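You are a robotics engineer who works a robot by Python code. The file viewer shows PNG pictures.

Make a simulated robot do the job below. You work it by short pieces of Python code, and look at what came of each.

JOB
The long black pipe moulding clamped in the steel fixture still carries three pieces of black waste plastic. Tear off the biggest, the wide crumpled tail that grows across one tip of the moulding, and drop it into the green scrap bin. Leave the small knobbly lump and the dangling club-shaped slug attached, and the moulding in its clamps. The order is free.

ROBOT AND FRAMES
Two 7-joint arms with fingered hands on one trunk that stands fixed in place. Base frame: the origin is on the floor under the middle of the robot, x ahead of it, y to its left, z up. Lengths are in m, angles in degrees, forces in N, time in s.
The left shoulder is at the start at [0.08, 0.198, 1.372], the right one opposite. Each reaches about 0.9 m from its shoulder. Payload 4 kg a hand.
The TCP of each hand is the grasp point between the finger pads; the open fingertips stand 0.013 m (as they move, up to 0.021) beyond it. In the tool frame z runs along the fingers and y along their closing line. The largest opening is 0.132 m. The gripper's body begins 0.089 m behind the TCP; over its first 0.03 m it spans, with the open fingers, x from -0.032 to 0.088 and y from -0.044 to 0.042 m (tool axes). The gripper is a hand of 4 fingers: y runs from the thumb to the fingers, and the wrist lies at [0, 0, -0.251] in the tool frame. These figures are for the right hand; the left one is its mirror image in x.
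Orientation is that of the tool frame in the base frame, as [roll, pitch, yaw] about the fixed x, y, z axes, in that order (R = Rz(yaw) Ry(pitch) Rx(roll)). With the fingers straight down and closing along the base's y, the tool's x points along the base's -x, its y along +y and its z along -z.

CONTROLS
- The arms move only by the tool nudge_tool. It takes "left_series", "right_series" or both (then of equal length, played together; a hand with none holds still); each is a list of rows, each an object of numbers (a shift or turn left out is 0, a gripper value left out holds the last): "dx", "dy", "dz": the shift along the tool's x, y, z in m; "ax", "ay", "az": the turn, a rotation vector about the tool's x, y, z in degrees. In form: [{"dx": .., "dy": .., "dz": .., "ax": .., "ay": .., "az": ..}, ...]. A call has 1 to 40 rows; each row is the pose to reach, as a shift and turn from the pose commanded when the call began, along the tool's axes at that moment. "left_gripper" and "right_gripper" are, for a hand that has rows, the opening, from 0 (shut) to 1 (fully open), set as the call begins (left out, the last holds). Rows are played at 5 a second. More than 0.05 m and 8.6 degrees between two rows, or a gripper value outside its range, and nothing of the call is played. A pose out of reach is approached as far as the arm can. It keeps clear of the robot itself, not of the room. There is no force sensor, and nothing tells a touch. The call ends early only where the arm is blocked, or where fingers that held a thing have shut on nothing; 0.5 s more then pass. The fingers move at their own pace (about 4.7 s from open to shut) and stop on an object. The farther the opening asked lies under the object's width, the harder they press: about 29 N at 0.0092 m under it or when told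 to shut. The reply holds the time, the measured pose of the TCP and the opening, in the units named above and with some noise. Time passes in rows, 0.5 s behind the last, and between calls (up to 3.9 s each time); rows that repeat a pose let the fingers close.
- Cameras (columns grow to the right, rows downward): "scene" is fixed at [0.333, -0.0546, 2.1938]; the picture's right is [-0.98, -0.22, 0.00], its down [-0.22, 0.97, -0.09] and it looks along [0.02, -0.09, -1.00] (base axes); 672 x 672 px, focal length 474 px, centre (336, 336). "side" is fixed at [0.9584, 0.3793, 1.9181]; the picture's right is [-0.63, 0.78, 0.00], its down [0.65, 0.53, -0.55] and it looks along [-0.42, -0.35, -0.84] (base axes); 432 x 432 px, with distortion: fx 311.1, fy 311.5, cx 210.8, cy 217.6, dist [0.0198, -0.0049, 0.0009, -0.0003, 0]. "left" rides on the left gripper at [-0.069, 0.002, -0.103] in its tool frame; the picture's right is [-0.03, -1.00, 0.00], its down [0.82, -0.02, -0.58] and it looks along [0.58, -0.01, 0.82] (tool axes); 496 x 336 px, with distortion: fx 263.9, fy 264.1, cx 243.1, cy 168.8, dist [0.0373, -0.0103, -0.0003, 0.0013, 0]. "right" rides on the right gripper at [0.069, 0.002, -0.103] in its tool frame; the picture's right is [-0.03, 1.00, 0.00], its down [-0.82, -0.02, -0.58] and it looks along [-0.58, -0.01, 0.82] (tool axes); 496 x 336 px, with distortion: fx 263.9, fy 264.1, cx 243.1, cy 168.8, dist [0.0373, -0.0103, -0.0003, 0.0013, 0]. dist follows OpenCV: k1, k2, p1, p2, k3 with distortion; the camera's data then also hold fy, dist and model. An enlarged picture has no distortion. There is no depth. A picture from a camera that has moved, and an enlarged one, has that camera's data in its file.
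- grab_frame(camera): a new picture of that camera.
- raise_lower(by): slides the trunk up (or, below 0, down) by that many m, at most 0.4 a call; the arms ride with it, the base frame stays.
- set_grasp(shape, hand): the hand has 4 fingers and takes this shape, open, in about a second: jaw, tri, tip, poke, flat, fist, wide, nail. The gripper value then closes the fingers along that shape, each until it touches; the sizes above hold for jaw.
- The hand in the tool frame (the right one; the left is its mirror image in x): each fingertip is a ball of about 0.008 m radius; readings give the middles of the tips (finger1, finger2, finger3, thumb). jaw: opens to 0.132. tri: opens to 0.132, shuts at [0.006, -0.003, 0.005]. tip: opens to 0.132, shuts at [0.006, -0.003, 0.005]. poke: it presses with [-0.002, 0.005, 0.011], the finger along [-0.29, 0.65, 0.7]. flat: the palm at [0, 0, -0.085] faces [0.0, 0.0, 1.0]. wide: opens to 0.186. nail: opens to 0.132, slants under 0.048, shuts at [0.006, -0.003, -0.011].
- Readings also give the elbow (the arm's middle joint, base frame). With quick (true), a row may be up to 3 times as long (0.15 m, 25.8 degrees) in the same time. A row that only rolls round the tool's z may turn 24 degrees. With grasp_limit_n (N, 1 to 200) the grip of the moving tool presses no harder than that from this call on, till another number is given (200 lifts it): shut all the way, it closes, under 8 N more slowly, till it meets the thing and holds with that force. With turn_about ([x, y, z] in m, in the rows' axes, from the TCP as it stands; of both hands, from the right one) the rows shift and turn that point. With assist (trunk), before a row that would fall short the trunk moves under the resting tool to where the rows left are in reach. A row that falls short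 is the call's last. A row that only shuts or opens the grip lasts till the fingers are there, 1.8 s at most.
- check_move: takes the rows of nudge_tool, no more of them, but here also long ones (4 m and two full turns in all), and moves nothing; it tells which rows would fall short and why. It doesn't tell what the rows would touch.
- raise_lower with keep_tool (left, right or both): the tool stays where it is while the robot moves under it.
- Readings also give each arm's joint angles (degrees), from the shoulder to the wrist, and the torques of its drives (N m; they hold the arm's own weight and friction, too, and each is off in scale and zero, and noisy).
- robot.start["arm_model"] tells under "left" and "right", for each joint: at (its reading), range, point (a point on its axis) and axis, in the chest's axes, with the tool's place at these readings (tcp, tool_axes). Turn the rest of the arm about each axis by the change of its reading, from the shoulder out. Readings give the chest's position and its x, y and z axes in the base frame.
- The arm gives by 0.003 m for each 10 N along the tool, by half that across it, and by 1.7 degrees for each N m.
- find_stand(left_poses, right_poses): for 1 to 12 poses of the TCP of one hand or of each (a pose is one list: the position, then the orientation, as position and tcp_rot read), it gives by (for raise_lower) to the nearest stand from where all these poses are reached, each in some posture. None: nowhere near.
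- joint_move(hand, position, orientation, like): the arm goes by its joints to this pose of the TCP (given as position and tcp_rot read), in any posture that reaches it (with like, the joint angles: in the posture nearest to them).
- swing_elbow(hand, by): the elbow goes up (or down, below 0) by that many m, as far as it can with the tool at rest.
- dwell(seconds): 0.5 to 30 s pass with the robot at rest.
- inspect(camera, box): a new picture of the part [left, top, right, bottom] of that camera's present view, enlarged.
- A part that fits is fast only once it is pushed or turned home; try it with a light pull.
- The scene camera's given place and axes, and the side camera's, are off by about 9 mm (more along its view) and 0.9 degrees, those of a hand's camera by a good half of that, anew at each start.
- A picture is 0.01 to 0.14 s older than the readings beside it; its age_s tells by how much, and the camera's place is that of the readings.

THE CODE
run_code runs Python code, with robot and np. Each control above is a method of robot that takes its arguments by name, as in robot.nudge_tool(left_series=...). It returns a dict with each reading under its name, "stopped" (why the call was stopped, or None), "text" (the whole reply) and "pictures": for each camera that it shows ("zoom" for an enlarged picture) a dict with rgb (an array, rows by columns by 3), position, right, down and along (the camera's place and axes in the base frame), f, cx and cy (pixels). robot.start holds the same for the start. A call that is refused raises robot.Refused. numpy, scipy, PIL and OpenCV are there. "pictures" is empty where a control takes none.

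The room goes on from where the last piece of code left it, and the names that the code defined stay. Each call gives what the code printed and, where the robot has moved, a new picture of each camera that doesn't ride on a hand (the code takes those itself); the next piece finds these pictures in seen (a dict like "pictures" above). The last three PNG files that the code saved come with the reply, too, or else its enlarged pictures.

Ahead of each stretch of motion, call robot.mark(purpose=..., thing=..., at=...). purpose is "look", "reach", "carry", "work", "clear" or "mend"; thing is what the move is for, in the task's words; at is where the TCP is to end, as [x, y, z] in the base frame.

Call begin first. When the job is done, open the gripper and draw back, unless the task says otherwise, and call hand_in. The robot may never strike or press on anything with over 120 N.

Request:
begin()

```text
The code runs in /workdir/runs/start0.
clock: 0.0
left_position: [0.6819, 0.1971, 1.0662]
left_tcp_rot: [-179.9, 0.0, -179.9]
left_opening: 0.1318
left_shape: jaw
left_fingertips: [[-0.018, 0.0734, 0.0046], [0.0183, 0.0741, 0.0054], [0.0169, -0.0743, 0.0049], [-0.0177, -0.0741, 0.0052]]
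left_joint angles: [0.0, 55.0, 7.4, 51.7, 117.5, 150.9, -152.5]
left_joint torques: [0.44, 19.68, 12.26, 6.08, -0.05, 0.09, -0.1]
left_elbow: [0.3828, 0.1956, 1.2304]
right_position: [0.663, -0.0487, 1.1027]
right_tcp_rot: [-180.0, 0.0, 180.0]
right_opening: 0.1319
right_shape: jaw
right_fingertips: [[0.0175, 0.0737, 0.0052], [-0.0175, 0.0739, 0.0043], [-0.0177, -0.0738, 0.0046], [0.0181, -0.0737, 0.0046]]
right_joint angles: [-14.4, 60.4, 2.1, 56.1, 104.6, 165.1, 29.1]
right_joint torques: [-0.25, 19.42, 11.72, 3.23, 0.04, -0.02, 0.06]
right_elbow: [0.3825, -0.1198, 1.2448]
trunk travel left (down, up): [-0.781, 0.059]
chest position: [0.0057, -0.0004, 1.3707]
chest axes: [[1.0, 0.0, -0.004], [0.0, 1.0, -0.0005], [0.004, 0.0005, 1.0]]
at 0 s; pictures: scene, side
```

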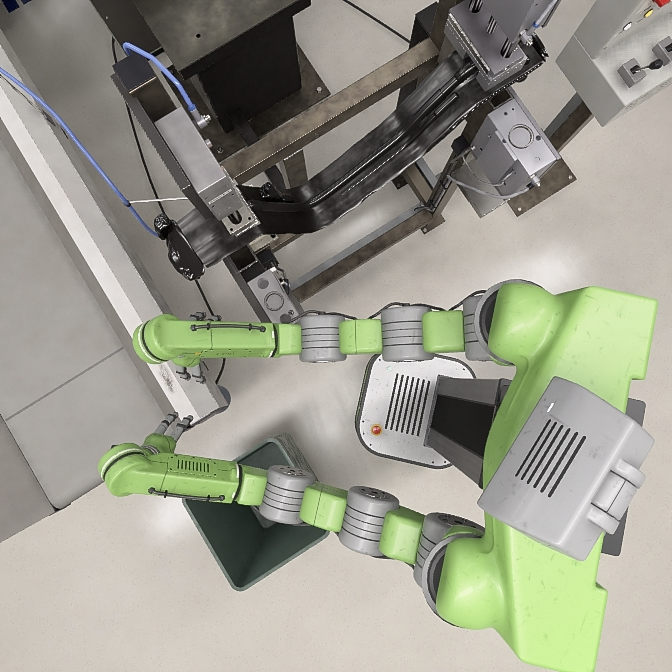

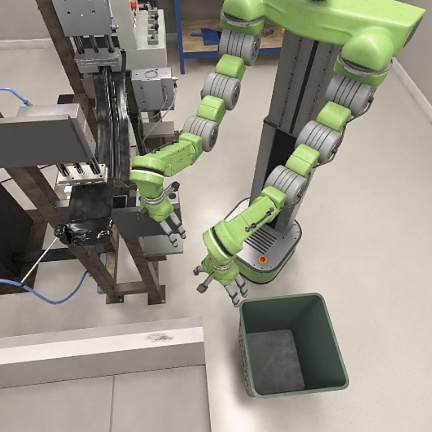

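```python
from PIL import Image
import json
print({k:v for k,v in robot.start.items() if k not in('pictures','text')})
def save(p,name):
    Image.fromarray(p['rgb']).save(name)
def meta(p): return {k:(np.round(v,4).tolist() if hasattr(v,'__len__') and not isinstance(v,str) else v) for k,v in p.items() if k!='rgb'}
Z={}
r=robot.inspect(camera='scene',box=[130,180,250,300]); Z['a']=r['pictures']['zoom']; save(Z['a'],'a.png'); print(meta(Z['a']),Z['a']['rgb'].shape)
r=robot.inspect(camera='side',box=[40,175,130,265]); Z['b']=r['pictures']['zoom']; save(Z['b'],'b.png'); print(meta(Z['b']),Z['b']['rgb'].shape)
r=robot.inspect(camera='scene',box=[100,0,580,340]); Z['c']=r['pictures']['zoom']; save(Z['c'],'c.png')
```

```text
{'stopped': None, 'clock': 0.0, 'left_position': [0.6819, 0.1971, 1.0662], 'left_tcp_rot': [-179.9, 0.0, -179.9], 'left_opening': 0.1318, 'left_shape': 'jaw', 'left_fingertips': [[-0.018, 0.0734, 0.0046], [0.0183, 0.0741, 0.0054], [0.0169, -0.0743, 0.0049], [-0.0177, -0.0741, 0.0052]], 'left_joint angles': [0.0, 55.0, 7.4, 51.7, 117.5, 150.9, -152.5], 'left_joint torques': [0.44, 19.68, 12.26, 6.08, -0.05, 0.09, -0.1], 'left_elbow': [0.3828, 0.1956, 1.2304], 'right_position': [0.663, -0.0487, 1.1027], 'right_tcp_rot': [-180.0, 0.0, 180.0], 'right_opening': 0.1319, 'right_shape': 'jaw', 'right_fingertips': [[0.0175, 0.0737, 0.0052], [-0.0175, 0.0739, 0.0043], [-0.0177, -0.0738, 0.0046], [0.0181, -0.0737, 0.0046]], 'right_joint angles': [-14.4, 60.4, 2.1, 56.1, 104.6, 165.1, 29.1], 'right_joint torques': [-0.25, 19.42, 11.72, 3.23, 0.04, -0.02, 0.06], 'right_elbow': [0.3825, -0.1198, 1.2448], 'trunk travel left (down, up)': [-0.781, 0.059], 'chest position': [0.0057, -0.0004, 1.3707], 'chest axes': [[1.0, 0.0, -0.004], [0.0, 1.0, -0.0005], [0.004, 0.0005,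 1.0]], 'arm_model': {'left': {'at': [0.0, 54.98, 7.36, 51.72, 117.49, 150.86, -152.52], 'range': [[-107.0, 107.0], [-66.0, 124.0], [-26.0, 95.0], [2.0, 147.0], [-164.0, 164.0], [-164.0, 164.0], [-172.0, 172.0]], 'point': [[0.0741, 0.1968, 0.1006], [0.0745, 0.1969, 0.0005], [0.2124, 0.1969, -0.0953], [0.378, 0.1969, -0.1407], [0.4819, 0.1969, -0.1333], [0.671, 0.1969, -0.048], [0.6715, 0.1969, -0.118]], 'axis': [[-0.004, -0.0005, 1.0], [0.0, -1.0, -0.0005], [0.0, -1.0, -0.0005], [0.0, -1.0, -0.0005], [-0.9114, 0.0002, -0.4114], [-0.7719, 0.3995, 0.4945], [-0.0073, 0.0, 1.0]], 'slides': [False, False, False, False, False, False, False], 'tcp': [0.6728, 0.1969, -0.2993], 'tool_axes': [[-1.0, -0.0001, -0.0073], [-0.0001, 1.0, 0.0], [0.0073, 0.0, -1.0]]}, 'right': {'at': [-14.43, 60.35, 2.14, 56.06, 104.64, 165.1, 29.09], 'range': [[-107.0, 107.0], [-66.0, 124.0], [-26.0, 95.0], [2.0, 147.0], [-164.0, 164.0], [-164.0, 164.0], [-172.0, 172.0]], 'point': [[0.0741, -0.1982, 0.1004], [0.0745, -0.1982, 0.0004], [0.2162, -0.1618, -0.0821], [0.3767, -0.1205, -0.1271], [0.4764, -0.0949, -0.1116], [0.6525, -0.0495, -0.0117], [0.653, -0.0494, -0.0817]], 'axis': [[0.004, 0.0005, -1.0], [0.2491, -0.9685, 0.0005], [0.2491, -0.9685, 0.0005], [0.2491, -0.9685, 0.0005], [0.8488, 0.2186, 0.4815], [0.7608, 0.4214, -0.4936], [0.0079, 0.0013, -1.0]], 'slides': [False, False, False, False, False, False, False], 'tcp': [0.6545, -0.0492, -0.2631], 'tool_axes': [[-1.0, 0.0004, -0.0079], [0.0004, 1.0, 0.0013], [0.0079, 0.0013, -1.0]]}}}
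{'position': [0.333, -0.0546, 2.1938], 'right': [-0.9753, -0.2209, 0.0], 'down': [-0.22, 0.9714, -0.0895], 'along': [0.0198, -0.0873, -0.996], 'f': 2654.7, 'cx': 1153.6, 'cy': 873.6, 'age_s': 0.042} (672, 672, 3)
{'position': [0.9584, 0.3793, 1.9181], 'right': [-0.6311, 0.7757, 0.0], 'down': [0.6494, 0.5284, -0.5469], 'along': [-0.4242, -0.3452, -0.8372], 'f': 1497.9, 'cx': 818.8, 'cy': 204.5, 'age_s': 0.037} (432, 432, 3)
at 0 s; pictures: a.png, b.png, c.png
```

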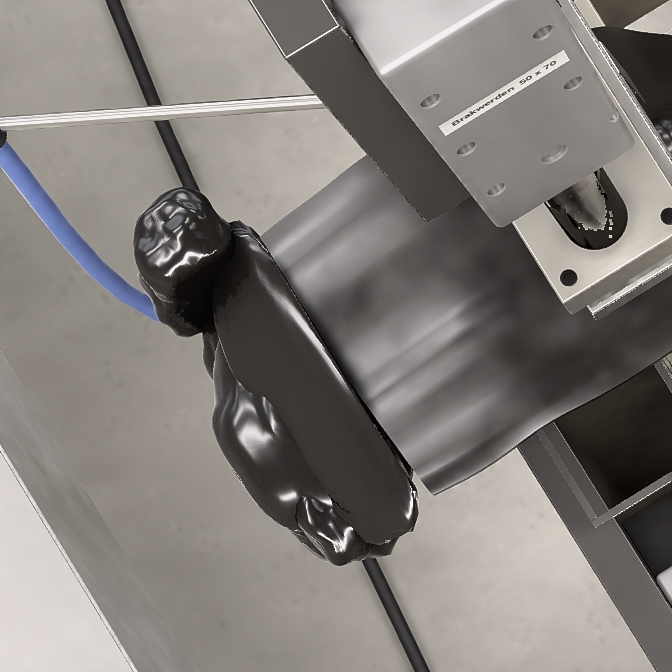

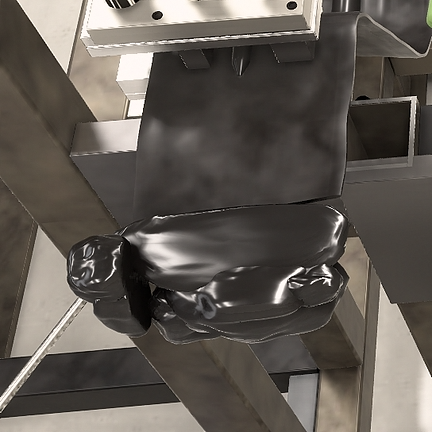

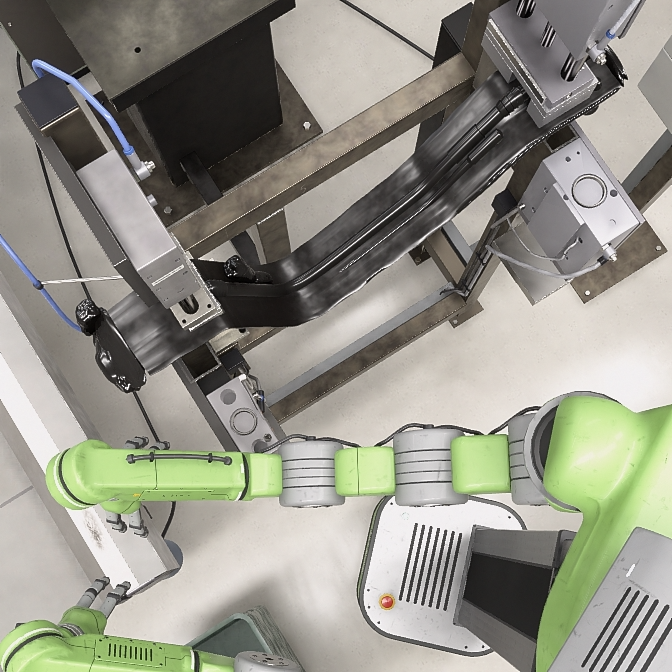

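```python
r=robot.inspect(camera='scene',box=[230,150,330,250]); Z['d']=r['pictures']['zoom']; save(Z['d'],'a.png')
r=robot.inspect(camera='scene',box=[460,0,580,120]); Z['e']=r['pictures']['zoom']; save(Z['e'],'b.png')
r=robot.grab_frame(camera='right'); Z['r0']=r['pictures']['right']; save(Z['r0'],'c.png'); print(meta(Z['r0']))
```

```text
{'position': [0.5948, -0.0458, 1.2073], 'right': [0.0255, 0.9997, 0.0005], 'down': [0.8157, -0.0211, 0.5781], 'along': [0.5779, -0.0143, -0.816], 'f': 263.9, 'cx': 243.1, 'cy': 168.8, 'fy': 264.1, 'dist': [0.0373, -0.0103, -0.0003, 0.0013, 0.0], 'model': 'radial', 'age_s': 0.024}
at 0 s; pictures: a.png, b.png, c.png
```

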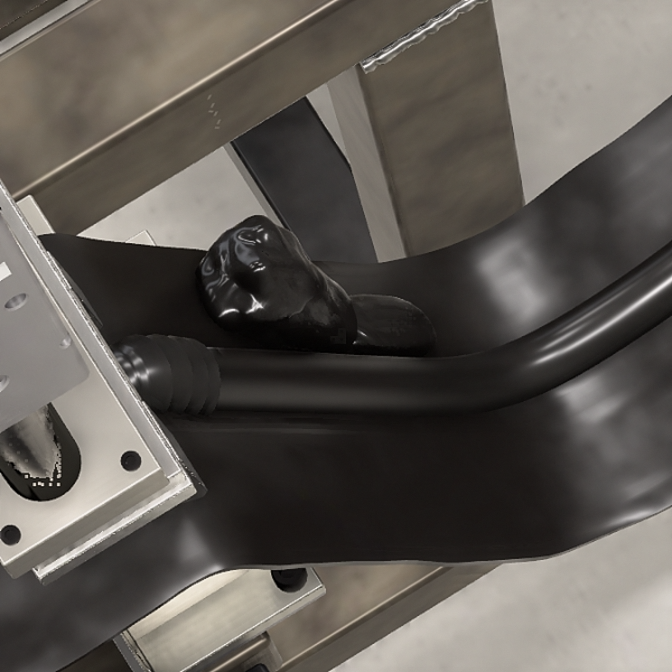

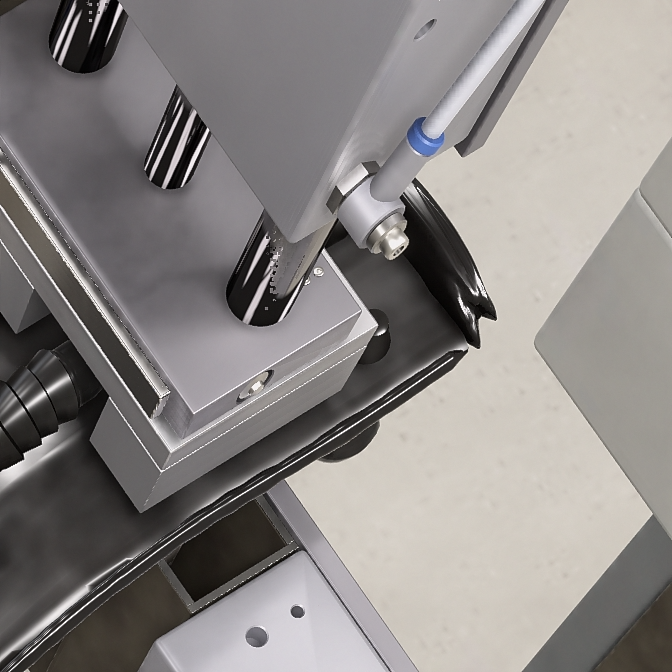

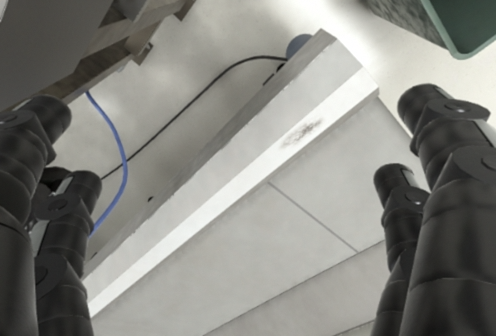

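```python
import cv2
def ray(p,u,v):
    if 'dist' in p and p.get('dist') is not None:
        K=np.array([[p['f'],0,p['cx']],[0,p.get('fy',p['f']),p['cy']],[0,0,1]])
        x,y=cv2.undistortPoints(np.array([[[u,v]]],float),K,np.array(p['dist'],float))[0,0]
    else:
        x=(u-p['cx'])/p['f'];y=(v-p['cy'])/p['f']
    d=x*np.array(p['right'])+y*np.array(p['down'])+np.array(p['along'])
    return np.array(p['position'],float),d/np.linalg.norm(d)
def tri(*obs):
    A=np.zeros((3,3));b=np.zeros(3);R=[]
    for p,u,v in obs:
        o,d=ray(p,u,v);M=np.eye(3)-np.outer(d,d);A+=M;b+=M@o;R.append((o,M))
    X=np.linalg.solve(A,b)
    return np.round(X,4),[round(float(np.linalg.norm(M@(X-o))),4) for o,M in R]
def proj(p,X):
    X=np.atleast_2d(X)-np.array(p['position'])
    c=np.stack([X@np.array(p['right']),X@np.array(p['down']),X@np.array(p['along'])],1)
    K=np.array([[p['f'],0,p['cx']],[0,p.get('fy',p['f']),p['cy']],[0,0,1]])
    return cv2.projectPoints(c,np.zeros(3),np.zeros(3),K,np.array(p.get('dist') or [0,0,0,0,0],float))[0][:,0]
def onz(p,u,v,z):
    o,d=ray(p,u,v);return np.round(o+d*(z-o[2])/d[2],4)
a,b=Z['a'],Z['b']
for n,s,t in [('corner+y',(432,494),(343,198)),('corner-y',(262,236),(134,218)),('knob',(178,228),(95,262)),('crumple',(330,527),(315,283)),('plate hole',(568,277),(292,5)),('tail end +y',(413,510),(343,215))]:
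    print(n,tri((a,*s),(b,*t)))
S=robot.start['pictures']['scene'];D=robot.start['pictures']['side']
for n,s,t in [('bin1',(240,590),(349,386)),('bin2',(283,432),(240,300)),('bin3',(180,497),(250,397)),('bin4',(335,530),(321,293))]:
    print(n,tri((S,*s),(D,*t)))
r=robot.inspect(camera='side',box=[0,0,220,300]); Z['f']=r['pictures']['zoom']; save(Z['f'],'a.png')
r=robot.inspect(camera='side',box=[50,205,122,260]); Z['g']=r['pictures']['zoom']; save(Z['g'],'b.png')
r=robot.inspect(camera='side',box=[70,40,170,190]); Z['h']=r['pictures']['zoom']; save(Z['h'],'c.png')
```

```text
corner+y (array([ 0.713 , -0.2555,  1.0211]), [0.0036, 0.0036])
corner-y (array([ 0.8176, -0.3542,  1.0235]), [0.0049, 0.0049])
knob (array([ 0.8571, -0.3499,  1.0188]), [0.0041, 0.0041])
crumple (array([ 0.7654, -0.2358,  0.9912]), [0.0045, 0.0045])
plate hole (array([ 0.6516, -0.3428,  1.1116]), [0.0043, 0.0043])
tail end +y (array([ 0.7213, -0.2475,  1.0164]), [0.0038, 0.0038])
bin1 (array([0.4988, 0.7415, 0.4538]), [0.0004, 0.0004])
bin2 (array([0.4815, 0.1781, 0.4211]), [0.0021, 0.0021])
bin3 (array([0.7848, 0.4588, 0.4814]), [0.0148, 0.0148])
bin4 (array([0.2195, 0.4651, 0.4605]), [0.0019, 0.0019])
at 0 s; pictures: a.png, b.png, c.png
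```

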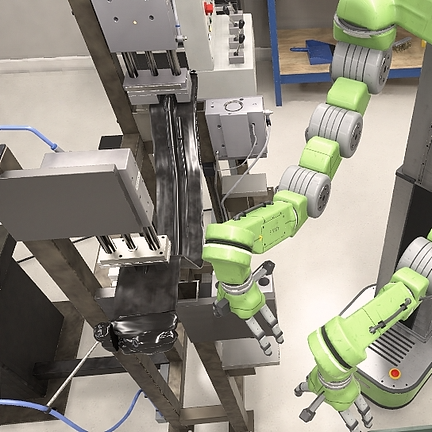

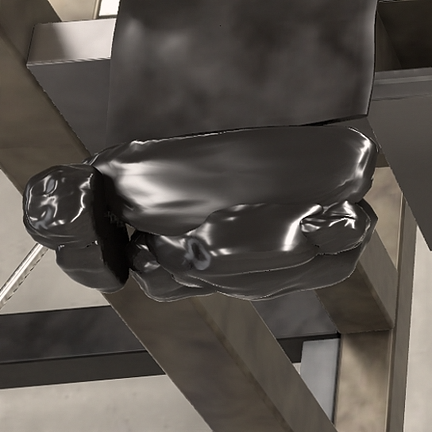

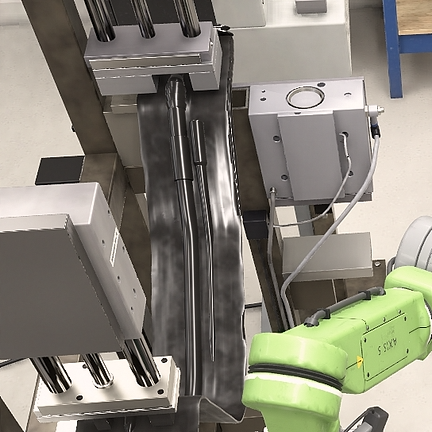

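```python
r=robot.inspect(camera='scene',box=[200,220,320,340]); Z['i']=r['pictures']['zoom']; save(Z['i'],'a.png')
r=robot.inspect(camera='side',box=[95,170,195,270]); Z['j']=r['pictures']['zoom']; Image.fromarray(Z['j']['rgb']).resize((864,864),Image.LANCZOS).save('b.png')
r=robot.inspect(camera='right',box=[0,100,180,280]); Z['k']=r['pictures']['zoom']; save(Z['k'],'c.png')
```

```text
at 0 s; pictures: a.png, b.png, c.png
```

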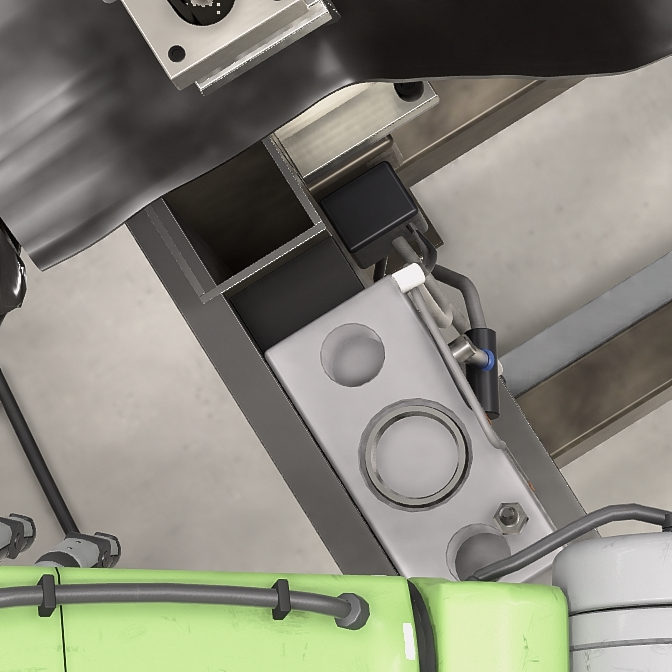

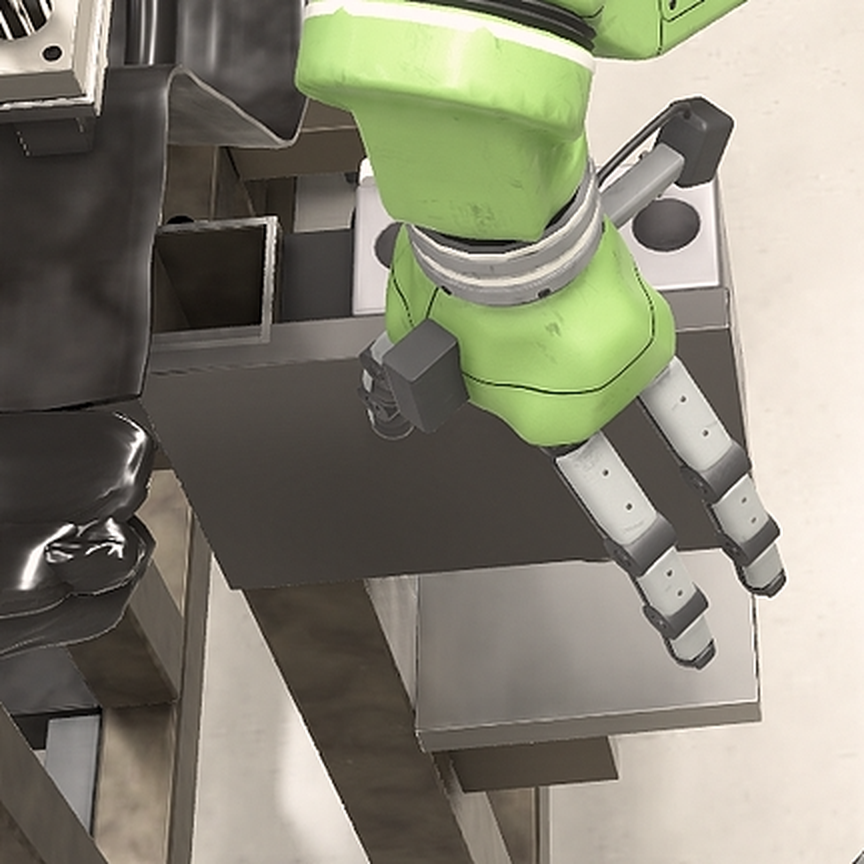

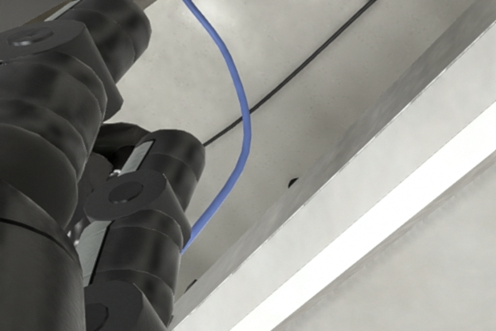

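```python
from scipy.spatial.transform import Rotation as Rot
from scipy.optimize import least_squares
i,j=Z['i'],Z['j']
O=np.array([0.765,-0.305,1.022]); W=np.array([0.728,-0.686,0]);W/=np.linalg.norm(W); U=np.array([-W[1],W[0],0]); ZZ=np.array([0,0,1.])
def loc(X): d=np.array(X)-O; return np.round([d@U,d@W,d[2]],4)
def glob(u,w,z): return O+u*U+w*W+z*ZZ
for n,s,t in [('tube corner out',(204,301),(270,341)),('tube corner in',(326,226),(275,217)),('cyl corner',(266,352),(355,313)),('plate hole',(177,53),(52,52)),('mould corner',(42,269),(141,397)),('cyl hole2',(480,555),(666,225))]:
    X,e=tri((i,*s),(j,t[0]/2,t[1]/2)); print(n,X,e,loc(X))
for t in [(727,328),(150,378)]:
    X=onz(j,t[0]/2,t[1]/2,0.95); print('plate top edge',X,loc(X))
print('platform',tri((S,222,407),(D,203,318),(Z['r0'],322,29)))
print('platform',tri((D,204,343),(Z['r0'],362,68)))
print('bin near corner',tri((D,250,397),(Z['r0'],460,58)))
print('rod end',tri((S,128,203),(D,20,285)))
AM=robot.start['arm_model']
def fk(hand,q,chest=None,cax=None,full=False):
    m=AM[hand]; R=np.eye(3); t=np.zeros(3); pts=[];axs=[]
    for k in range(7):
        p=np.array(m['point'][k]);ax=np.array(m['axis'][k]);ax=ax/np.linalg.norm(ax)
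        pts.append(R@p+t);axs.append(R@ax)
        Rk=Rot.from_rotvec(ax*np.radians(q[k]-m['at'][k])).as_matrix()
        t=t+R@(p-Rk@p); R=R@Rk
    P=R@np.array(m['tcp'])+t; T=R@np.array(m['tool_axes']).T
    c=np.array(robot.start['chest position'] if chest is None else chest); C=np.array(robot.start['chest axes'] if cax is None else cax).T
    if full: return c+C@P,C@T,np.array([c+C@p for p in pts]),np.array([C@x for x in axs])
    return c+C@P,C@T
def ik(hand,P,R,q0,chest=None):
    rg=np.array(AM[hand]['range'],float); q0=np.clip(np.array(q0,float),rg[:,0]+1.1,rg[:,1]-1.1)
    def f(q):
        p,r=fk(hand,q,chest); return np.r_[(p-P)*1000,Rot.from_matrix(r@R.T).as_rotvec()*300,(q-q0)*0.003]
    s=least_squares(f,q0,bounds=(rg[:,0]+1,rg[:,1]-1)); return np.round(s.x,1),round(float(np.linalg.norm(s.fun[:6])),2)
print(fk('right',robot.start['right_joint angles']))
```

```text
tube corner out [ 0.6484 -0.2654  0.9807] [0.0041, 0.0041] [-0.0511 -0.112  -0.0413]
tube corner in [ 0.6019 -0.3128  0.9801] [0.0045, 0.0045] [-0.1175 -0.1134 -0.0419]
cyl corner [ 0.6151 -0.2488  0.9793] [0.0044, 0.0044] [-0.0619 -0.1476 -0.0427]
plate hole [ 0.6514 -0.3431  1.1115] [0.0045, 0.0045] [-0.1056 -0.0565  0.0895]
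mould corner [ 0.7127 -0.2566  1.0214] [0.0043, 0.0043] [-0.0006 -0.0713 -0.0006]
cyl hole2 [ 0.4964 -0.1787  0.9783] [0.0045, 0.0045] [-0.0923 -0.2821 -0.0437]
plate top edge [ 0.5095 -0.1402  0.95  ] [-0.0553 -0.299  -0.072 ]
plate top edge [ 0.6866 -0.3161  0.95  ] [-0.0618 -0.0494 -0.072 ]
platform (array([0.6894, 0.1219, 0.5655]), [0.0031, 0.0035, 0.0031])
platform (array([0.7648, 0.1997, 0.6135]), [0.0101, 0.0101])
bin near corner (array([0.7816, 0.4534, 0.532 ]), [0.0197, 0.0197])
rod end (array([ 1.0689, -0.4361,  0.8033]), [0.007, 0.007])
(array([ 0.65945753, -0.05013467,  1.10541284]), array([[-1.00002627e+00,  1.43669333e-03,  4.89834732e-03],
       [ 1.42651267e-03,  9.99999931e-01,  4.19589480e-04],
       [-4.89826025e-03,  4.23451846e-04, -1.00002809e+00]]))
at 0 s; pictures: none, as the robot has not moved
```

```python
def line2(p,a1,a2,q,b1):
    o,d1=ray(p,*a1);_,d2=ray(p,*a2);n=np.cross(d1,d2)
    o2,e=ray(q,*b1);return o2+e*((o-o2)@n)/(e@n)
for t in [(150,378),(727,328)]:
    X=line2(i,(127,224),(337,570),j,(t[0]/2,t[1]/2));print(X,loc(X))
def pose(r,h='right'): return np.array(r[h+'_position']),Rot.from_euler('xyz',r[h+'_tcp_rot'],degrees=True).as_matrix()
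def tips(r,h='right'):
    P,R=pose(r,h);return P+np.array(r[h+'_fingertips'])@R.T
T=np.r_[tips(robot.start),tips(robot.start,'left')]
def overlay(p,X,name,s=1,rad=0.008,col=(255,0,0)):
    im=cv2.resize(p['rgb'],None,fx=s,fy=s,interpolation=cv2.INTER_CUBIC).copy()
    for x,uv in zip(np.atleast_2d(X),proj(p,X)):
        d=(x-np.array(p['position']))@np.array(p['along'])
        if abs(uv).max()<5000: cv2.circle(im,(int(uv[0]*s),int(uv[1]*s)),max(2,int(rad*p['f']/d*s)),col,1)
    Image.fromarray(im).save(name)
Z['l']=robot.inspect(camera='scene',box=[130,300,270,440])['pictures']['zoom'];overlay(Z['l'],T,'a.png')
Z['m']=robot.inspect(camera='side',box=[130,190,255,315])['pictures']['zoom'];overlay(Z['m'],T,'b.png',2)
g=Z['g']['rgb'].astype(float)/255; Image.fromarray((g**0.55*255).astype('uint8')).resize((1000,1000),Image.LANCZOS).save('c.png')
```

```text
[ 0.69479259 -0.29524243  0.97905827] [-0.041  -0.0578 -0.0429]
[ 0.52487144 -0.12241771  0.98313983] [-0.0318 -0.3    -0.0389]
at 0 s; pictures: a.png, b.png, c.png
```

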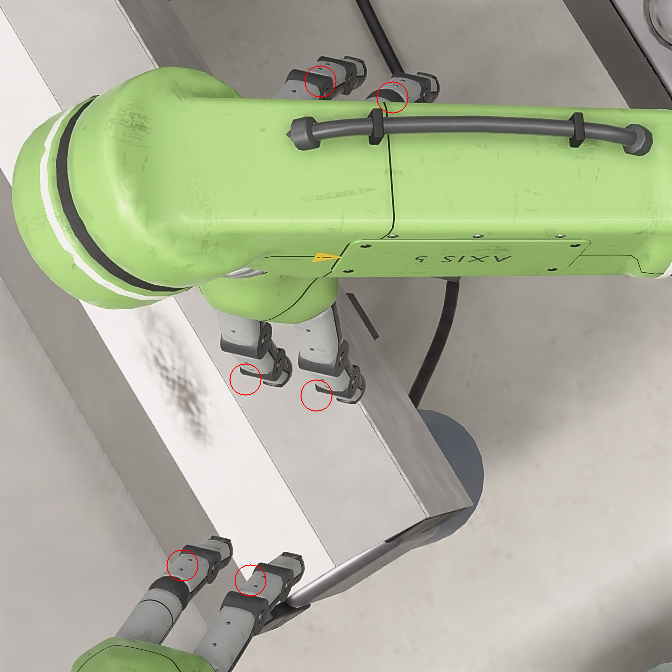

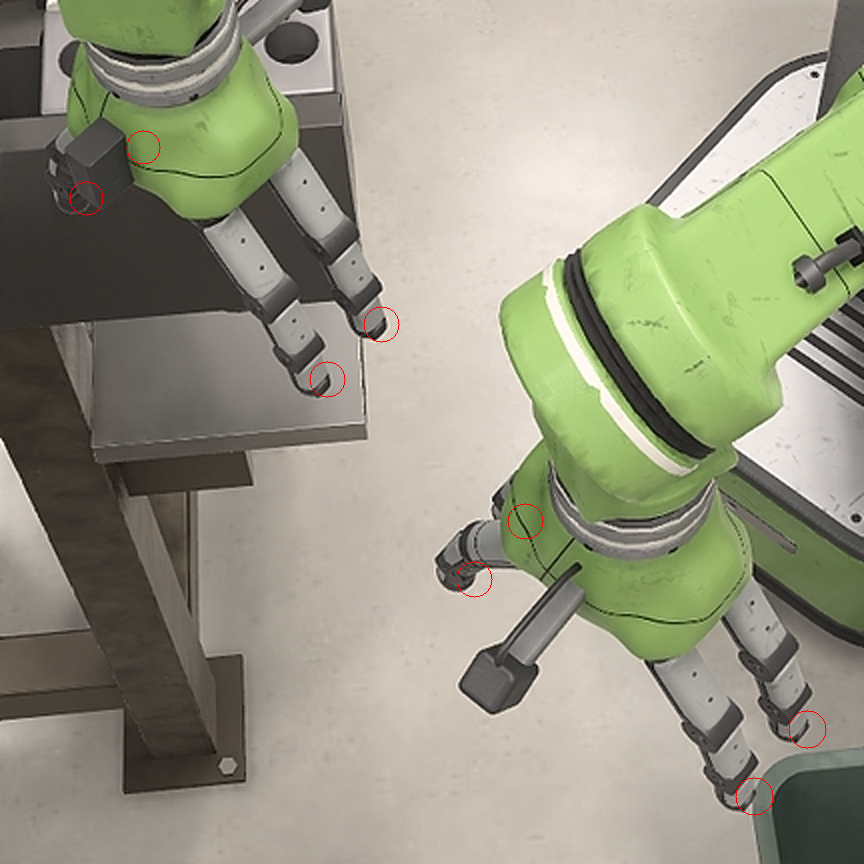

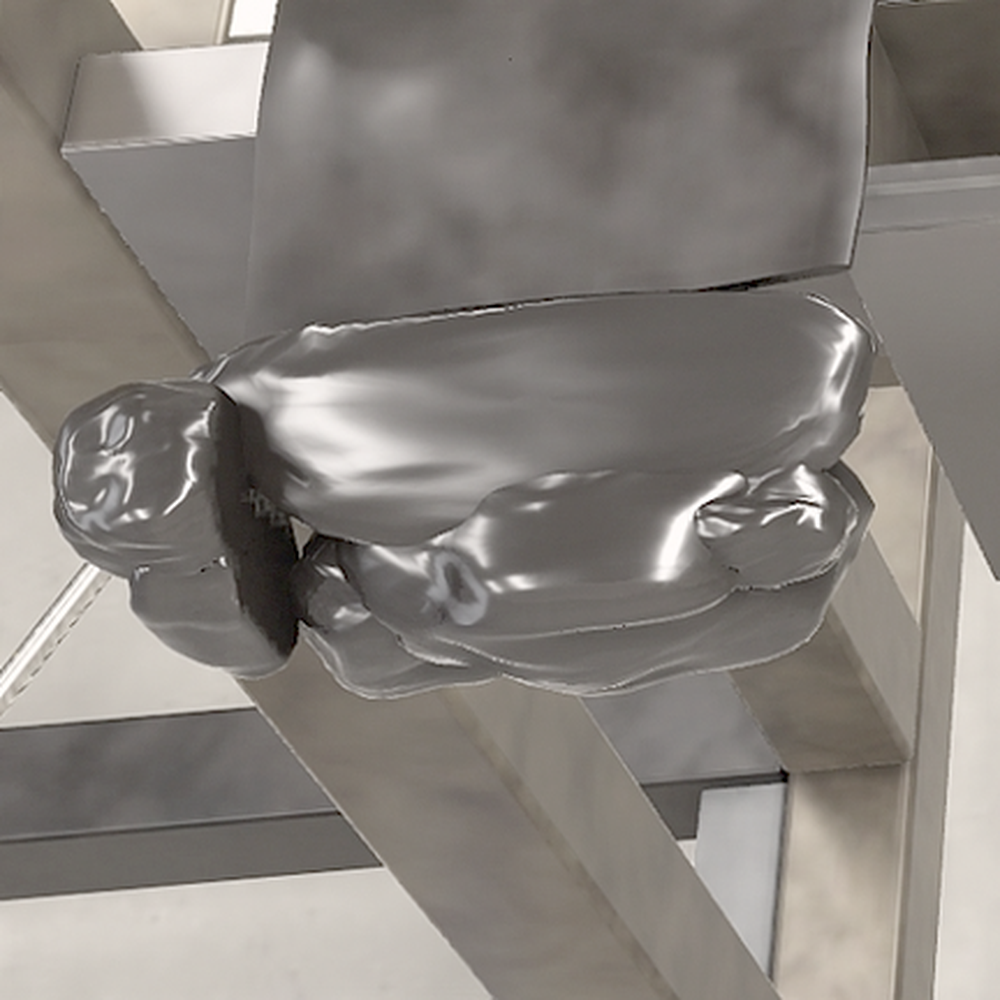

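```python
def corr_rot(p,pairs):
    A=[];B=[]
    for X,uv in pairs:
        o,d=ray(p,*uv); t=(X-o)/np.linalg.norm(X-o);A.append(t);B.append(d)
    a_=np.mean(A,0);b_=np.mean(B,0);a_/=np.linalg.norm(a_);b_/=np.linalg.norm(b_)
    return Rot.from_rotvec(np.cross(b_,a_)).as_matrix()
ul=proj(Z['l'],T);um=proj(Z['m'],T)
Cs=corr_rot(Z['l'],[(T[k],ul[k]+[33,-11]) for k in range(4)])
Cd=corr_rot(Z['m'],[(T[k],um[k]+[-6.5,0]) for k in range(3)])
def fix(p,C):
    q=dict(p)
    for k in('right','down','along'): q[k]=C@np.array(p[k])
    return q
a,b,i,j,g,S2,D2=fix(Z['a'],Cs),fix(Z['b'],Cd),fix(Z['i'],Cs),fix(Z['j'],Cd),fix(Z['g'],Cd),fix(S,Cs),fix(D,Cd)
c1,e1=tri((a,432,494),(b,343,198));c2,e2=tri((a,262,236),(b,134,222));print(c1,e1,c2,e2)
E=[line2(i,(127,224),(337,570),j,(t[0]/2,t[1]/2)) for t in [(150,378),(727,328)]];print(E,(E[0]-E[1])/np.linalg.norm(E[0]-E[1]),(c2-c1)/np.linalg.norm(c2-c1))
O=(c1+c2)/2;W=c2-c1;W[2]=0;W/=np.linalg.norm(W);U=np.array([-W[1],W[0],0]);print(O,W,U,[loc(e) for e in E])
for n,s,t in [('knob',(178,228),(95,262)),('crumple',(330,527),(315,283)),('crumple tip',(303,499),(288,282)),('tail end +y',(413,510),(343,215)),('third end',(398,540),(348,280)),('plate hole',(568,277),(292,5))]:
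    X,e=tri((a,*s),(b,*t));print(n,X,e,loc(X))
for n,s,t in [('bin1',(240,590),(349,386)),('bin2',(283,432),(240,300)),('bin4',(335,530),(321,293))]:
    print(n,tri((S2,*s),(D2,*t)))
P0,R0=pose(robot.start)
for z in (1.15,1.2,1.25,1.3): print('box',z,R0.T@(onz(j,425/2,375/2,z)-P0))
def orient(roll,tilt,yaw=0):
    # z along W, tilted down, yawed toward -U; roll 0: y=U (camera below), 90: y=up
    zt=np.cos(np.radians(yaw))*W-np.sin(np.radians(yaw))*U; ut=np.cross(ZZ,zt)
    z=np.cos(np.radians(tilt))*zt-np.sin(np.radians(tilt))*ZZ; up=np.cross(z,ut)
    y=np.cos(np.radians(roll))*ut+np.sin(np.radians(roll))*up
    return np.c_[np.cross(y,z),y,z]
q0=robot.start['right_joint angles']
for roll in (0,45,90):
  for tilt,yaw in((5,0),(15,10),(30,10),(15,25)):
    print(roll,tilt,yaw,ik('right',glob(0.06,-0.15,0),orient(roll,tilt,yaw),q0),ik('right',glob(0.035,-0.02,-0.035),orient(roll,tilt,yaw),q0))
```

```text
[ 0.7174 -0.2394  1.0428] [0.0015, 0.0015] [ 0.8213 -0.3367  1.0414] [0.0011, 0.0011]
[array([ 0.69630169, -0.27430769,  1.00023762]), array([ 0.53021294, -0.10618651,  1.00362994])] [ 0.70272129 -0.71132045 -0.01435287] [ 0.72987423 -0.68351071 -0.00983469]
[ 0.76935 -0.28805  1.0421 ] [ 0.72990953 -0.68354377  0.        ] [0.68354377 0.72990953 0.        ] [array([-0.0399, -0.0627, -0.0419]), array([-0.0307, -0.2989, -0.0385])]
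knob [ 0.8584 -0.3315  1.0414] [0.0018, 0.0018] [ 0.0292  0.0947 -0.0007]
crumple [ 0.7688 -0.2195  1.0147] [0.0008, 0.0008] [ 0.0497 -0.0473 -0.0274]
crumple tip [ 0.7814 -0.2286  1.0228] [0.0001, 0.0001] [ 0.0516 -0.0318 -0.0193]
tail end +y [ 0.7256 -0.2314  1.0384] [0.0012, 0.0012] [ 0.0114 -0.0707 -0.0037]
third end [ 0.7466 -0.2239  0.9849] [0.0019, 0.0019] [ 0.0313 -0.0605 -0.0572]
plate hole [ 0.6566 -0.3264  1.1289] [0.0007, 0.0007] [-0.1051 -0.0561  0.0868]
bin1 (array([0.5123, 0.7343, 0.5081]), [0.0012, 0.0012])
bin2 (array([0.495 , 0.1884, 0.4728]), [0.0025, 0.0025])
bin4 (array([0.2397, 0.4672, 0.5073]), [0.0018, 0.0018])
box 1.15 [-0.0158 -0.0469 -0.0473]
box 1.2 [-0.034  -0.016  -0.0973]
box 1.25 [-0.0522  0.015  -0.1473]
box 1.3 [-0.0704  0.0459 -0.1973]
0 5 0 (array([-27.5,  31.7,  -8.5,  69.1,  71.8,  84.2, 151.5]), 0.0) (array([-13.2,  43.5, -12.1,  48.1,  71.7,  65.4, 171. ]), 4.23)
0 15 10 (array([-27.9,  40.9,  -8.4,  61.6,  75.4,  99. , 143.3]), 0.0) (array([-14.6,  57.8, -12.2,  28.5,  77.9,  76.7, 169.1]), 0.0)
0 30 10 (array([-25.3,  41.2,  -6. ,  68.8,  88.5, 105.7, 128.6]), 0.0) (array([-12.3,  53.6, -10.3,  45.6,  99. ,  80.9, 144.9]), 0.0)
0 15 25 (array([-28. ,  66.3, -12.1,  18.8,  70.6, 110.2, 162.4]), 6.97) (array([-15.6,  64.6, -12.1,  18.8,  76.9,  88.8, 170.4]), 40.98)
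45 5 0 (array([-27.2,  30. , -12.1,  88.9,  82.6,  88.9, 171. ]), 65.11) (array([-10.4,  33.1, -12.1,  82.5, 102.3,  66.7, 171. ]), 92.85)
45 15 10 (array([-27.6,  38.8, -12.1,  78.1,  78.7, 103.8, 171. ]), 44.64) (array([-12.6,  41.1, -12.1,  73.6,  96.5,  83.7, 171. ]), 79.87)
45 30 10 (array([-25.1,  43.7, -12.1,  74. ,  88.6, 106.8, 171. ]), 6.39) (array([-10.9,  47.4, -12.1,  66. , 104.6,  87.7, 171. ]), 40.27)
45 15 25 (array([-28.3,  47.9, -12.1,  63.7,  66.9, 121.3, 171. ]), 61.55) (array([-14.9,  47.6, -12.1,  65.2,  84.6, 101.2, 171. ]), 107.86)
90 5 0 (array([-23.9,  31.1, -12.1, 111.4,  92.2, 107.9, 171. ]), 186.35) (array([  8.6,  23.8, -12.1,  94. , 163. ,  36.1, 171. ]), 196.09)
90 15 10 (array([-26.7,  39.2, -12.1, 100.1,  73.5, 129.8, 171. ]), 166.39) (array([ -7.7,  38.5, -12.1,  98.2, 107.2, 102.9, 171. ]), 202.07)
90 30 10 (array([-23.4,  42.8, -12.1,  96.4,  78.2, 136.6, 171. ]), 125.52) (array([ -6.6,  43.6, -12.1,  92.2, 106.9, 113.6, 171. ]), 165.42)
90 15 25 (array([-31. ,  49.2, -12.1,  75.4,  36.3, 163. , 171. ]), 163.62) (array([-14.2,  45.4, -12.1,  89.6,  78. , 128.4, 171. ]), 226.85)
at 0 s; pictures: none, as the robot has not moved
```

```python
from scipy.spatial.transform import Slerp
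CMD={'right':pose(robot.start),'left':pose(robot.start,'left')}
def rows_for(path,hand='right'):
    P,R=CMD[hand];out=[]
    for p,r in path:
        d=R.T@(p-P);v=np.degrees(Rot.from_matrix(R.T@r).as_rotvec())
        out.append(dict(zip(('dx','dy','dz','ax','ay','az'),map(float,np.r_[d,v]))))
    return out
def steps(path,hand='right'):
    pp=[CMD[hand]]+list(path)
    return max(np.linalg.norm(pp[k+1][0]-pp[k][0]) for k in range(len(path))),max(np.degrees(Rot.from_matrix(pp[k][1].T@pp[k+1][1]).magnitude()) for k in range(len(path)))
def ease(n,a=0.25):
    t=(np.arange(n)+0.5)/n;v=np.minimum(1,np.minimum(t,1-t)/a);return np.cumsum(v)/v.sum()
def lin(P1,R1,n,hand='right',via=None):
    P,R=CMD[hand];sl=Slerp([0,1],Rot.from_matrix([R,R1]));out=[]
    for s in np.clip(ease(n),0,1):
        p=P+(P1-P)*s if via is None else (1-s)**2*P+2*s*(1-s)*via+s*s*P1
        out.append((p,sl(s).as_matrix()))
    return out
LOG=[]
def go(path,grip=None,**kw):
    if grip is not None: kw['right_gripper']=grip
    r=robot.nudge_tool(right_series=rows_for(path),**kw); CMD['right']=path[-1]; LOG.append(r); rep(r); return r
def rep(r):
    P,R=pose(r);print('t',r['clock'],'stopped',r['stopped'],'P',P,'loc',loc(P),'err mm',np.round((P-CMD['right'][0])*1000,1),'deg',np.round(np.degrees(Rot.from_matrix(CMD['right'][1].T@R).as_rotvec()),1),'open',r['right_opening'])
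    print(' q',r['right_joint angles'],'tau',r['right_joint torques'],'elbow',r['right_elbow'],'chest',r['chest position']);print(' tips',r['right_fingertips'])
Ppre=glob(0.048,-0.145,-0.005);Rpre=orient(-160,18,3)
path=lin(Ppre,Rpre,22,via=glob(0.085,-0.2,0.03));print(steps(path))
q=q0
for p,r_ in path[::2]+[path[-1]]:
    q,e=ik('right',p,r_,q);_,_,pts,_=fk('right',q,full=True)
    tp=p+np.array([[.035,.082,0.013],[-.035,.082,0.013],[.035,-.082,0.013],[-.035,-.082,0.013],[.088,0,-.103]])@r_.T
    print(q,e,'wrist',np.round(pts[5],3),'elbow',np.round(pts[3],3),'low',loc(tp[tp[:,2].argmin()]))
print(robot.check_move(right_series=rows_for(path))['text'])
```

```text
(np.float64(0.008617897770068605), np.float64(7.71337148388562))
[-14.6  62.7  -0.4  54.8 108.4 160.6  32.7] 0.0 wrist [ 0.663 -0.047  1.355] elbow [ 0.385 -0.119  1.248] low [ 0.1852 -0.272   0.0466]
[-15.6  64.7  -1.4  51.4 107.  158.1  30.2] 0.0 wrist [ 0.668 -0.034  1.351] elbow [ 0.387 -0.113  1.256] low [ 0.1802 -0.2739  0.0382]
[-17.6  68.4  -3.8  45.4 105.1 151.9  26.5] 0.0 wrist [ 0.673 -0.01   1.34 ] elbow [ 0.388 -0.101  1.27 ] low [ 0.168  -0.276   0.0217]
[-20.3  71.9  -6.6  38.8 102.1 143.4  22.1] 0.0 wrist [0.673 0.021 1.321] elbow [ 0.387 -0.085  1.281] low [ 1.467e-01 -2.749e-01 -1.000e-04]
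[-22.8  71.6  -7.8  36.2  97.  137.1  15.8] 0.0 wrist [0.663 0.047 1.294] elbow [ 0.381 -0.072  1.276] low [ 0.1213 -0.2686 -0.0199]
[-24.9  66.6  -7.1  39.5  90.  133.    6.6] 0.0 wrist [0.646 0.064 1.262] elbow [ 0.368 -0.065  1.25 ] low [ 0.0933 -0.2567 -0.0369]
[-26.5  58.7  -5.7  46.6  84.3 127.6  -3. ] 0.0 wrist [0.623 0.072 1.227] elbow [ 0.348 -0.065  1.211] low [ 0.0643 -0.2392 -0.0503]
[-27.4  49.7  -4.5  55.3  81.5 119.  -11.1] 0.0 wrist [0.594 0.068 1.19 ] elbow [ 0.322 -0.073  1.169] low [ 0.0357 -0.2166 -0.0598]
[-27.4  40.5  -3.7  64.2  81.6 107.5 -17.4] 0.0 wrist [0.564 0.052 1.153] elbow [ 0.292 -0.089  1.13 ] low [ 0.0093 -0.1896 -0.0653]
[-26.5  33.9  -3.4  70.4  83.2  97.5 -21.3] 0.0 wrist [0.542 0.032 1.127] elbow [ 0.268 -0.105  1.105] low [-0.0079 -0.1677 -0.0669]
[-25.8  30.8  -3.3  73.3  84.4  92.  -23.2] 0.0 wrist [0.532 0.02  1.116] elbow [ 0.256 -0.114  1.094] low [-0.0157 -0.1563 -0.067 ]
[-25.7  30.4  -3.3  73.7  84.6  91.3 -23.4] 0.0 wrist [0.531 0.018 1.115] elbow [ 0.255 -0.115  1.093] low [-0.0167 -0.1549 -0.067 ]
every row is in reach
right fingertips at the last pose, as now bent (base frame): [[0.64, -0.208, 1.029], [0.642, -0.192, 0.997], [0.753, -0.107, 1.046], [0.751, -0.123, 1.078]]
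at 0 s; pictures: scene, side
```

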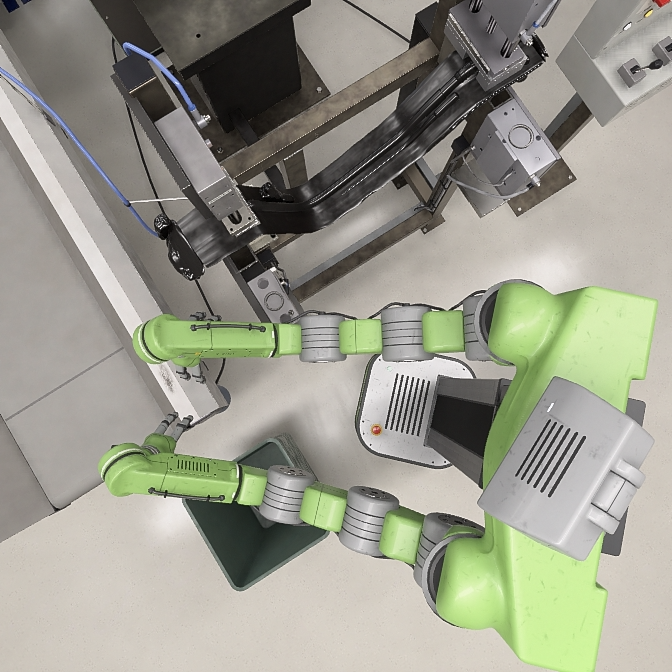

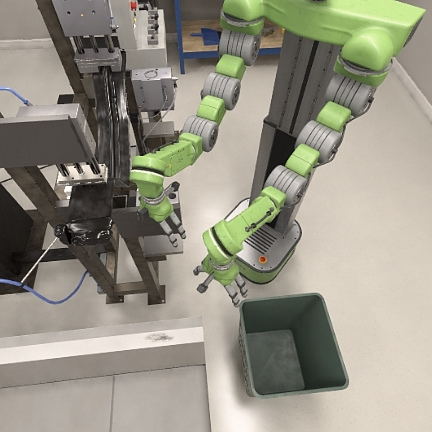

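```python
def handpts(p,r,op=0.132):
    h=op/2+0.008;L=[]
    for sx in(-1,1):
        for sy in(-1,1):
            for y,z in((h,0.005),(h+0.003,-0.025),((h+0.03)/2+0.012,-0.055),(0.035,-0.09),(0.035,-0.13)): L.append([sx*0.02,sy*y,z])
    L+=[[0.078,0,-0.103],[-0.06,0,-0.12]]
    return p+np.array(L)@r.T
BOX={'plate':((-0.14,-0.305,-0.2),(-0.031,0.14,-0.038)),'mould':((-0.2,-0.073,-0.01),(0,0.073,0.01)),'tail':((0,-0.075,-0.1),(0.07,0.115,0.005)),'clamp':((-0.2,-0.075,0),(-0.085,0.3,0.35))}
def clear(X,rad=0.011):
    L=np.array([loc(x) for x in np.atleast_2d(X)]);return {k:round(float(np.linalg.norm(np.maximum(0,np.maximum(np.array(lo)-L,L-np.array(hi))),axis=1).min()-rad),3) for k,(lo,hi) in BOX.items()}
Ppre=glob(0.052,-0.145,0.0)
path=lin(Ppre,Rpre,22,via=np.array([0.715,-0.205,1.10]));print(steps(path))
q=q0
for p,r_ in path[::2]+[path[-1]]:
    q,e=ik('right',p,r_,q);_,_,pts,_=fk('right',q,full=True)
    print(q,e,'wrist',np.round(pts[5],3),loc(p),clear(handpts(p,r_,0.095)))
```

```text
(np.float64(0.015501980470843496), np.float64(7.71337148388562))
[-14.4  62.7  -0.4  54.7 108.3 160.7  32.5] 0.0 wrist [ 0.664 -0.049  1.354] [ 0.1011 -0.2396  0.0606] {'plate': 0.111, 'mould': 0.133, 'tail': 0.112, 'clamp': 0.179}
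[-14.5  64.8  -1.1  51.1 106.7 158.4  28.8] 0.0 wrist [ 0.671 -0.046  1.353] [ 0.0945 -0.2274  0.0602] {'plate': 0.111, 'mould': 0.121, 'tail': 0.101, 'clamp': 0.166}
[-15.   68.7  -3.1  45.1 104.5 152.3  23.4] 0.0 wrist [ 0.681 -0.038  1.348] [ 0.0825 -0.2051  0.0588] {'plate': 0.112, 'mould': 0.103, 'tail': 0.082, 'clamp': 0.142}
[-16.1  71.4  -5.2  39.8 101.1 144.   16.9] 0.0 wrist [ 0.686 -0.024  1.332] [ 0.0686 -0.1793  0.0555] {'plate': 0.112, 'mould': 0.083, 'tail': 0.065, 'clamp': 0.12}
[-17.7  69.5  -5.4  39.4  95.6 137.8   8.9] 0.0 wrist [ 0.68  -0.007  1.307] [ 0.0578 -0.1592  0.0506] {'plate': 0.087, 'mould': 0.073, 'tail': 0.056, 'clamp': 0.112}
[-1.940e+01  6.360e+01 -4.100e+00  4.380e+01  8.960e+01  1.324e+02
 -1.000e-01] 0.0 wrist [0.664 0.007 1.277] [ 0.0502 -0.1448  0.0441] {'plate': 0.067, 'mould': 0.07, 'tail': 0.048, 'clamp': 0.115}
[-21.2  55.9  -2.8  50.6  85.5 125.3  -8.2] 0.0 wrist [0.64  0.018 1.242] [ 0.0458 -0.136   0.036 ] {'plate': 0.052, 'mould': 0.071, 'tail': 0.041, 'clamp': 0.121}
[-23.   47.5  -1.9  58.1  83.6 116.1 -14.5] 0.0 wrist [0.609 0.026 1.203] [ 0.0444 -0.1328  0.0262] {'plate': 0.041, 'mould': 0.074, 'tail': 0.036, 'clamp': 0.103}
[-24.5  39.3  -1.6  65.3  83.4 105.2 -19.4] 0.0 wrist [0.574 0.027 1.164] [ 0.0462 -0.1353  0.0149] {'plate': 0.033, 'mould': 0.064, 'tail': 0.041, 'clamp': 0.093}
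[-25.4  33.5  -1.6  70.   84.   96.7 -22.3] 0.0 wrist [0.548 0.024 1.135] [ 0.0494 -0.1407  0.0056] {'plate': 0.028, 'mould': 0.06, 'tail': 0.048, 'clamp': 0.091}
[-25.8  30.8  -1.7  72.2  84.4  92.2 -23.7] 0.0 wrist [0.535 0.021 1.122] [ 0.0517 -0.1445  0.0006] {'plate': 0.027, 'mould': 0.059, 'tail': 0.053, 'clamp': 0.092}
[-25.9  30.4  -1.7  72.4  84.5  91.7 -23.8] 0.0 wrist [0.533 0.021 1.119] [ 0.052 -0.145  0.   ] {'plate': 0.027, 'mould': 0.059, 'tail': 0.054, 'clamp': 0.093}
at 0 s; pictures: none, as the robot has not moved
```

```python
robot.mark(purpose='reach',thing='wide crumpled tail',at=Ppre.tolist())
r=go(path,grip=0.7)
H1=robot.grab_frame(camera='right')['pictures']['right']
def bright(p,name,s=2,gam=0.6):
    im=((p['rgb']/255.)**gam*255).astype('uint8');Image.fromarray(cv2.resize(im,None,fx=s,fy=s,interpolation=cv2.INTER_CUBIC)).save(name)
bright(H1,'a.png');print(meta(H1),proj(H1,[c1,c2]))
```

```text
t 5.4 stopped None P [ 0.696  -0.1519  1.0449] loc [ 0.0492 -0.1466  0.0028] err mm [-3.1 -0.9  2.8] deg [-0.  -0.3  0. ] open 0.0895
 q [-25.9, 26.9, 2.8, 72.9, 84.7, 92.3, -25.3] tau [-0.87, 14.02, 9.85, 4.67, -0.93, -0.67, -0.03] elbow [0.2496, -0.1125, 1.095] chest [0.0045, 0.0001, 1.3711]
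 tips [[0.0176, 0.0545, 0.0069], [-0.0183, 0.0538, 0.0064], [-0.0182, -0.0544, 0.0053], [0.0178, -0.0541, 0.0047]]
Traceback (most recent call last):
  File "code10", line 7, in <module>
    bright(H1,'a.png');print(meta(H1),proj(H1,[c1,c2]))
                                      ~~~~^^^^^^^^^^^^
  File "code3", line 21, in proj
    return cv2.projectPoints(c,np.zeros(3),np.zeros(3),K,np.array(p.get('dist') or [0,0,0,0,0],float))[0][:,0]
                                                                  ^^^^^^^^^^^^^^^^^^^^^^^^^^^^
ValueError: The truth value of an array with more than one element is ambiguous. Use a.any() or a.all()
at 5 s; pictures: scene, side, a.png
```

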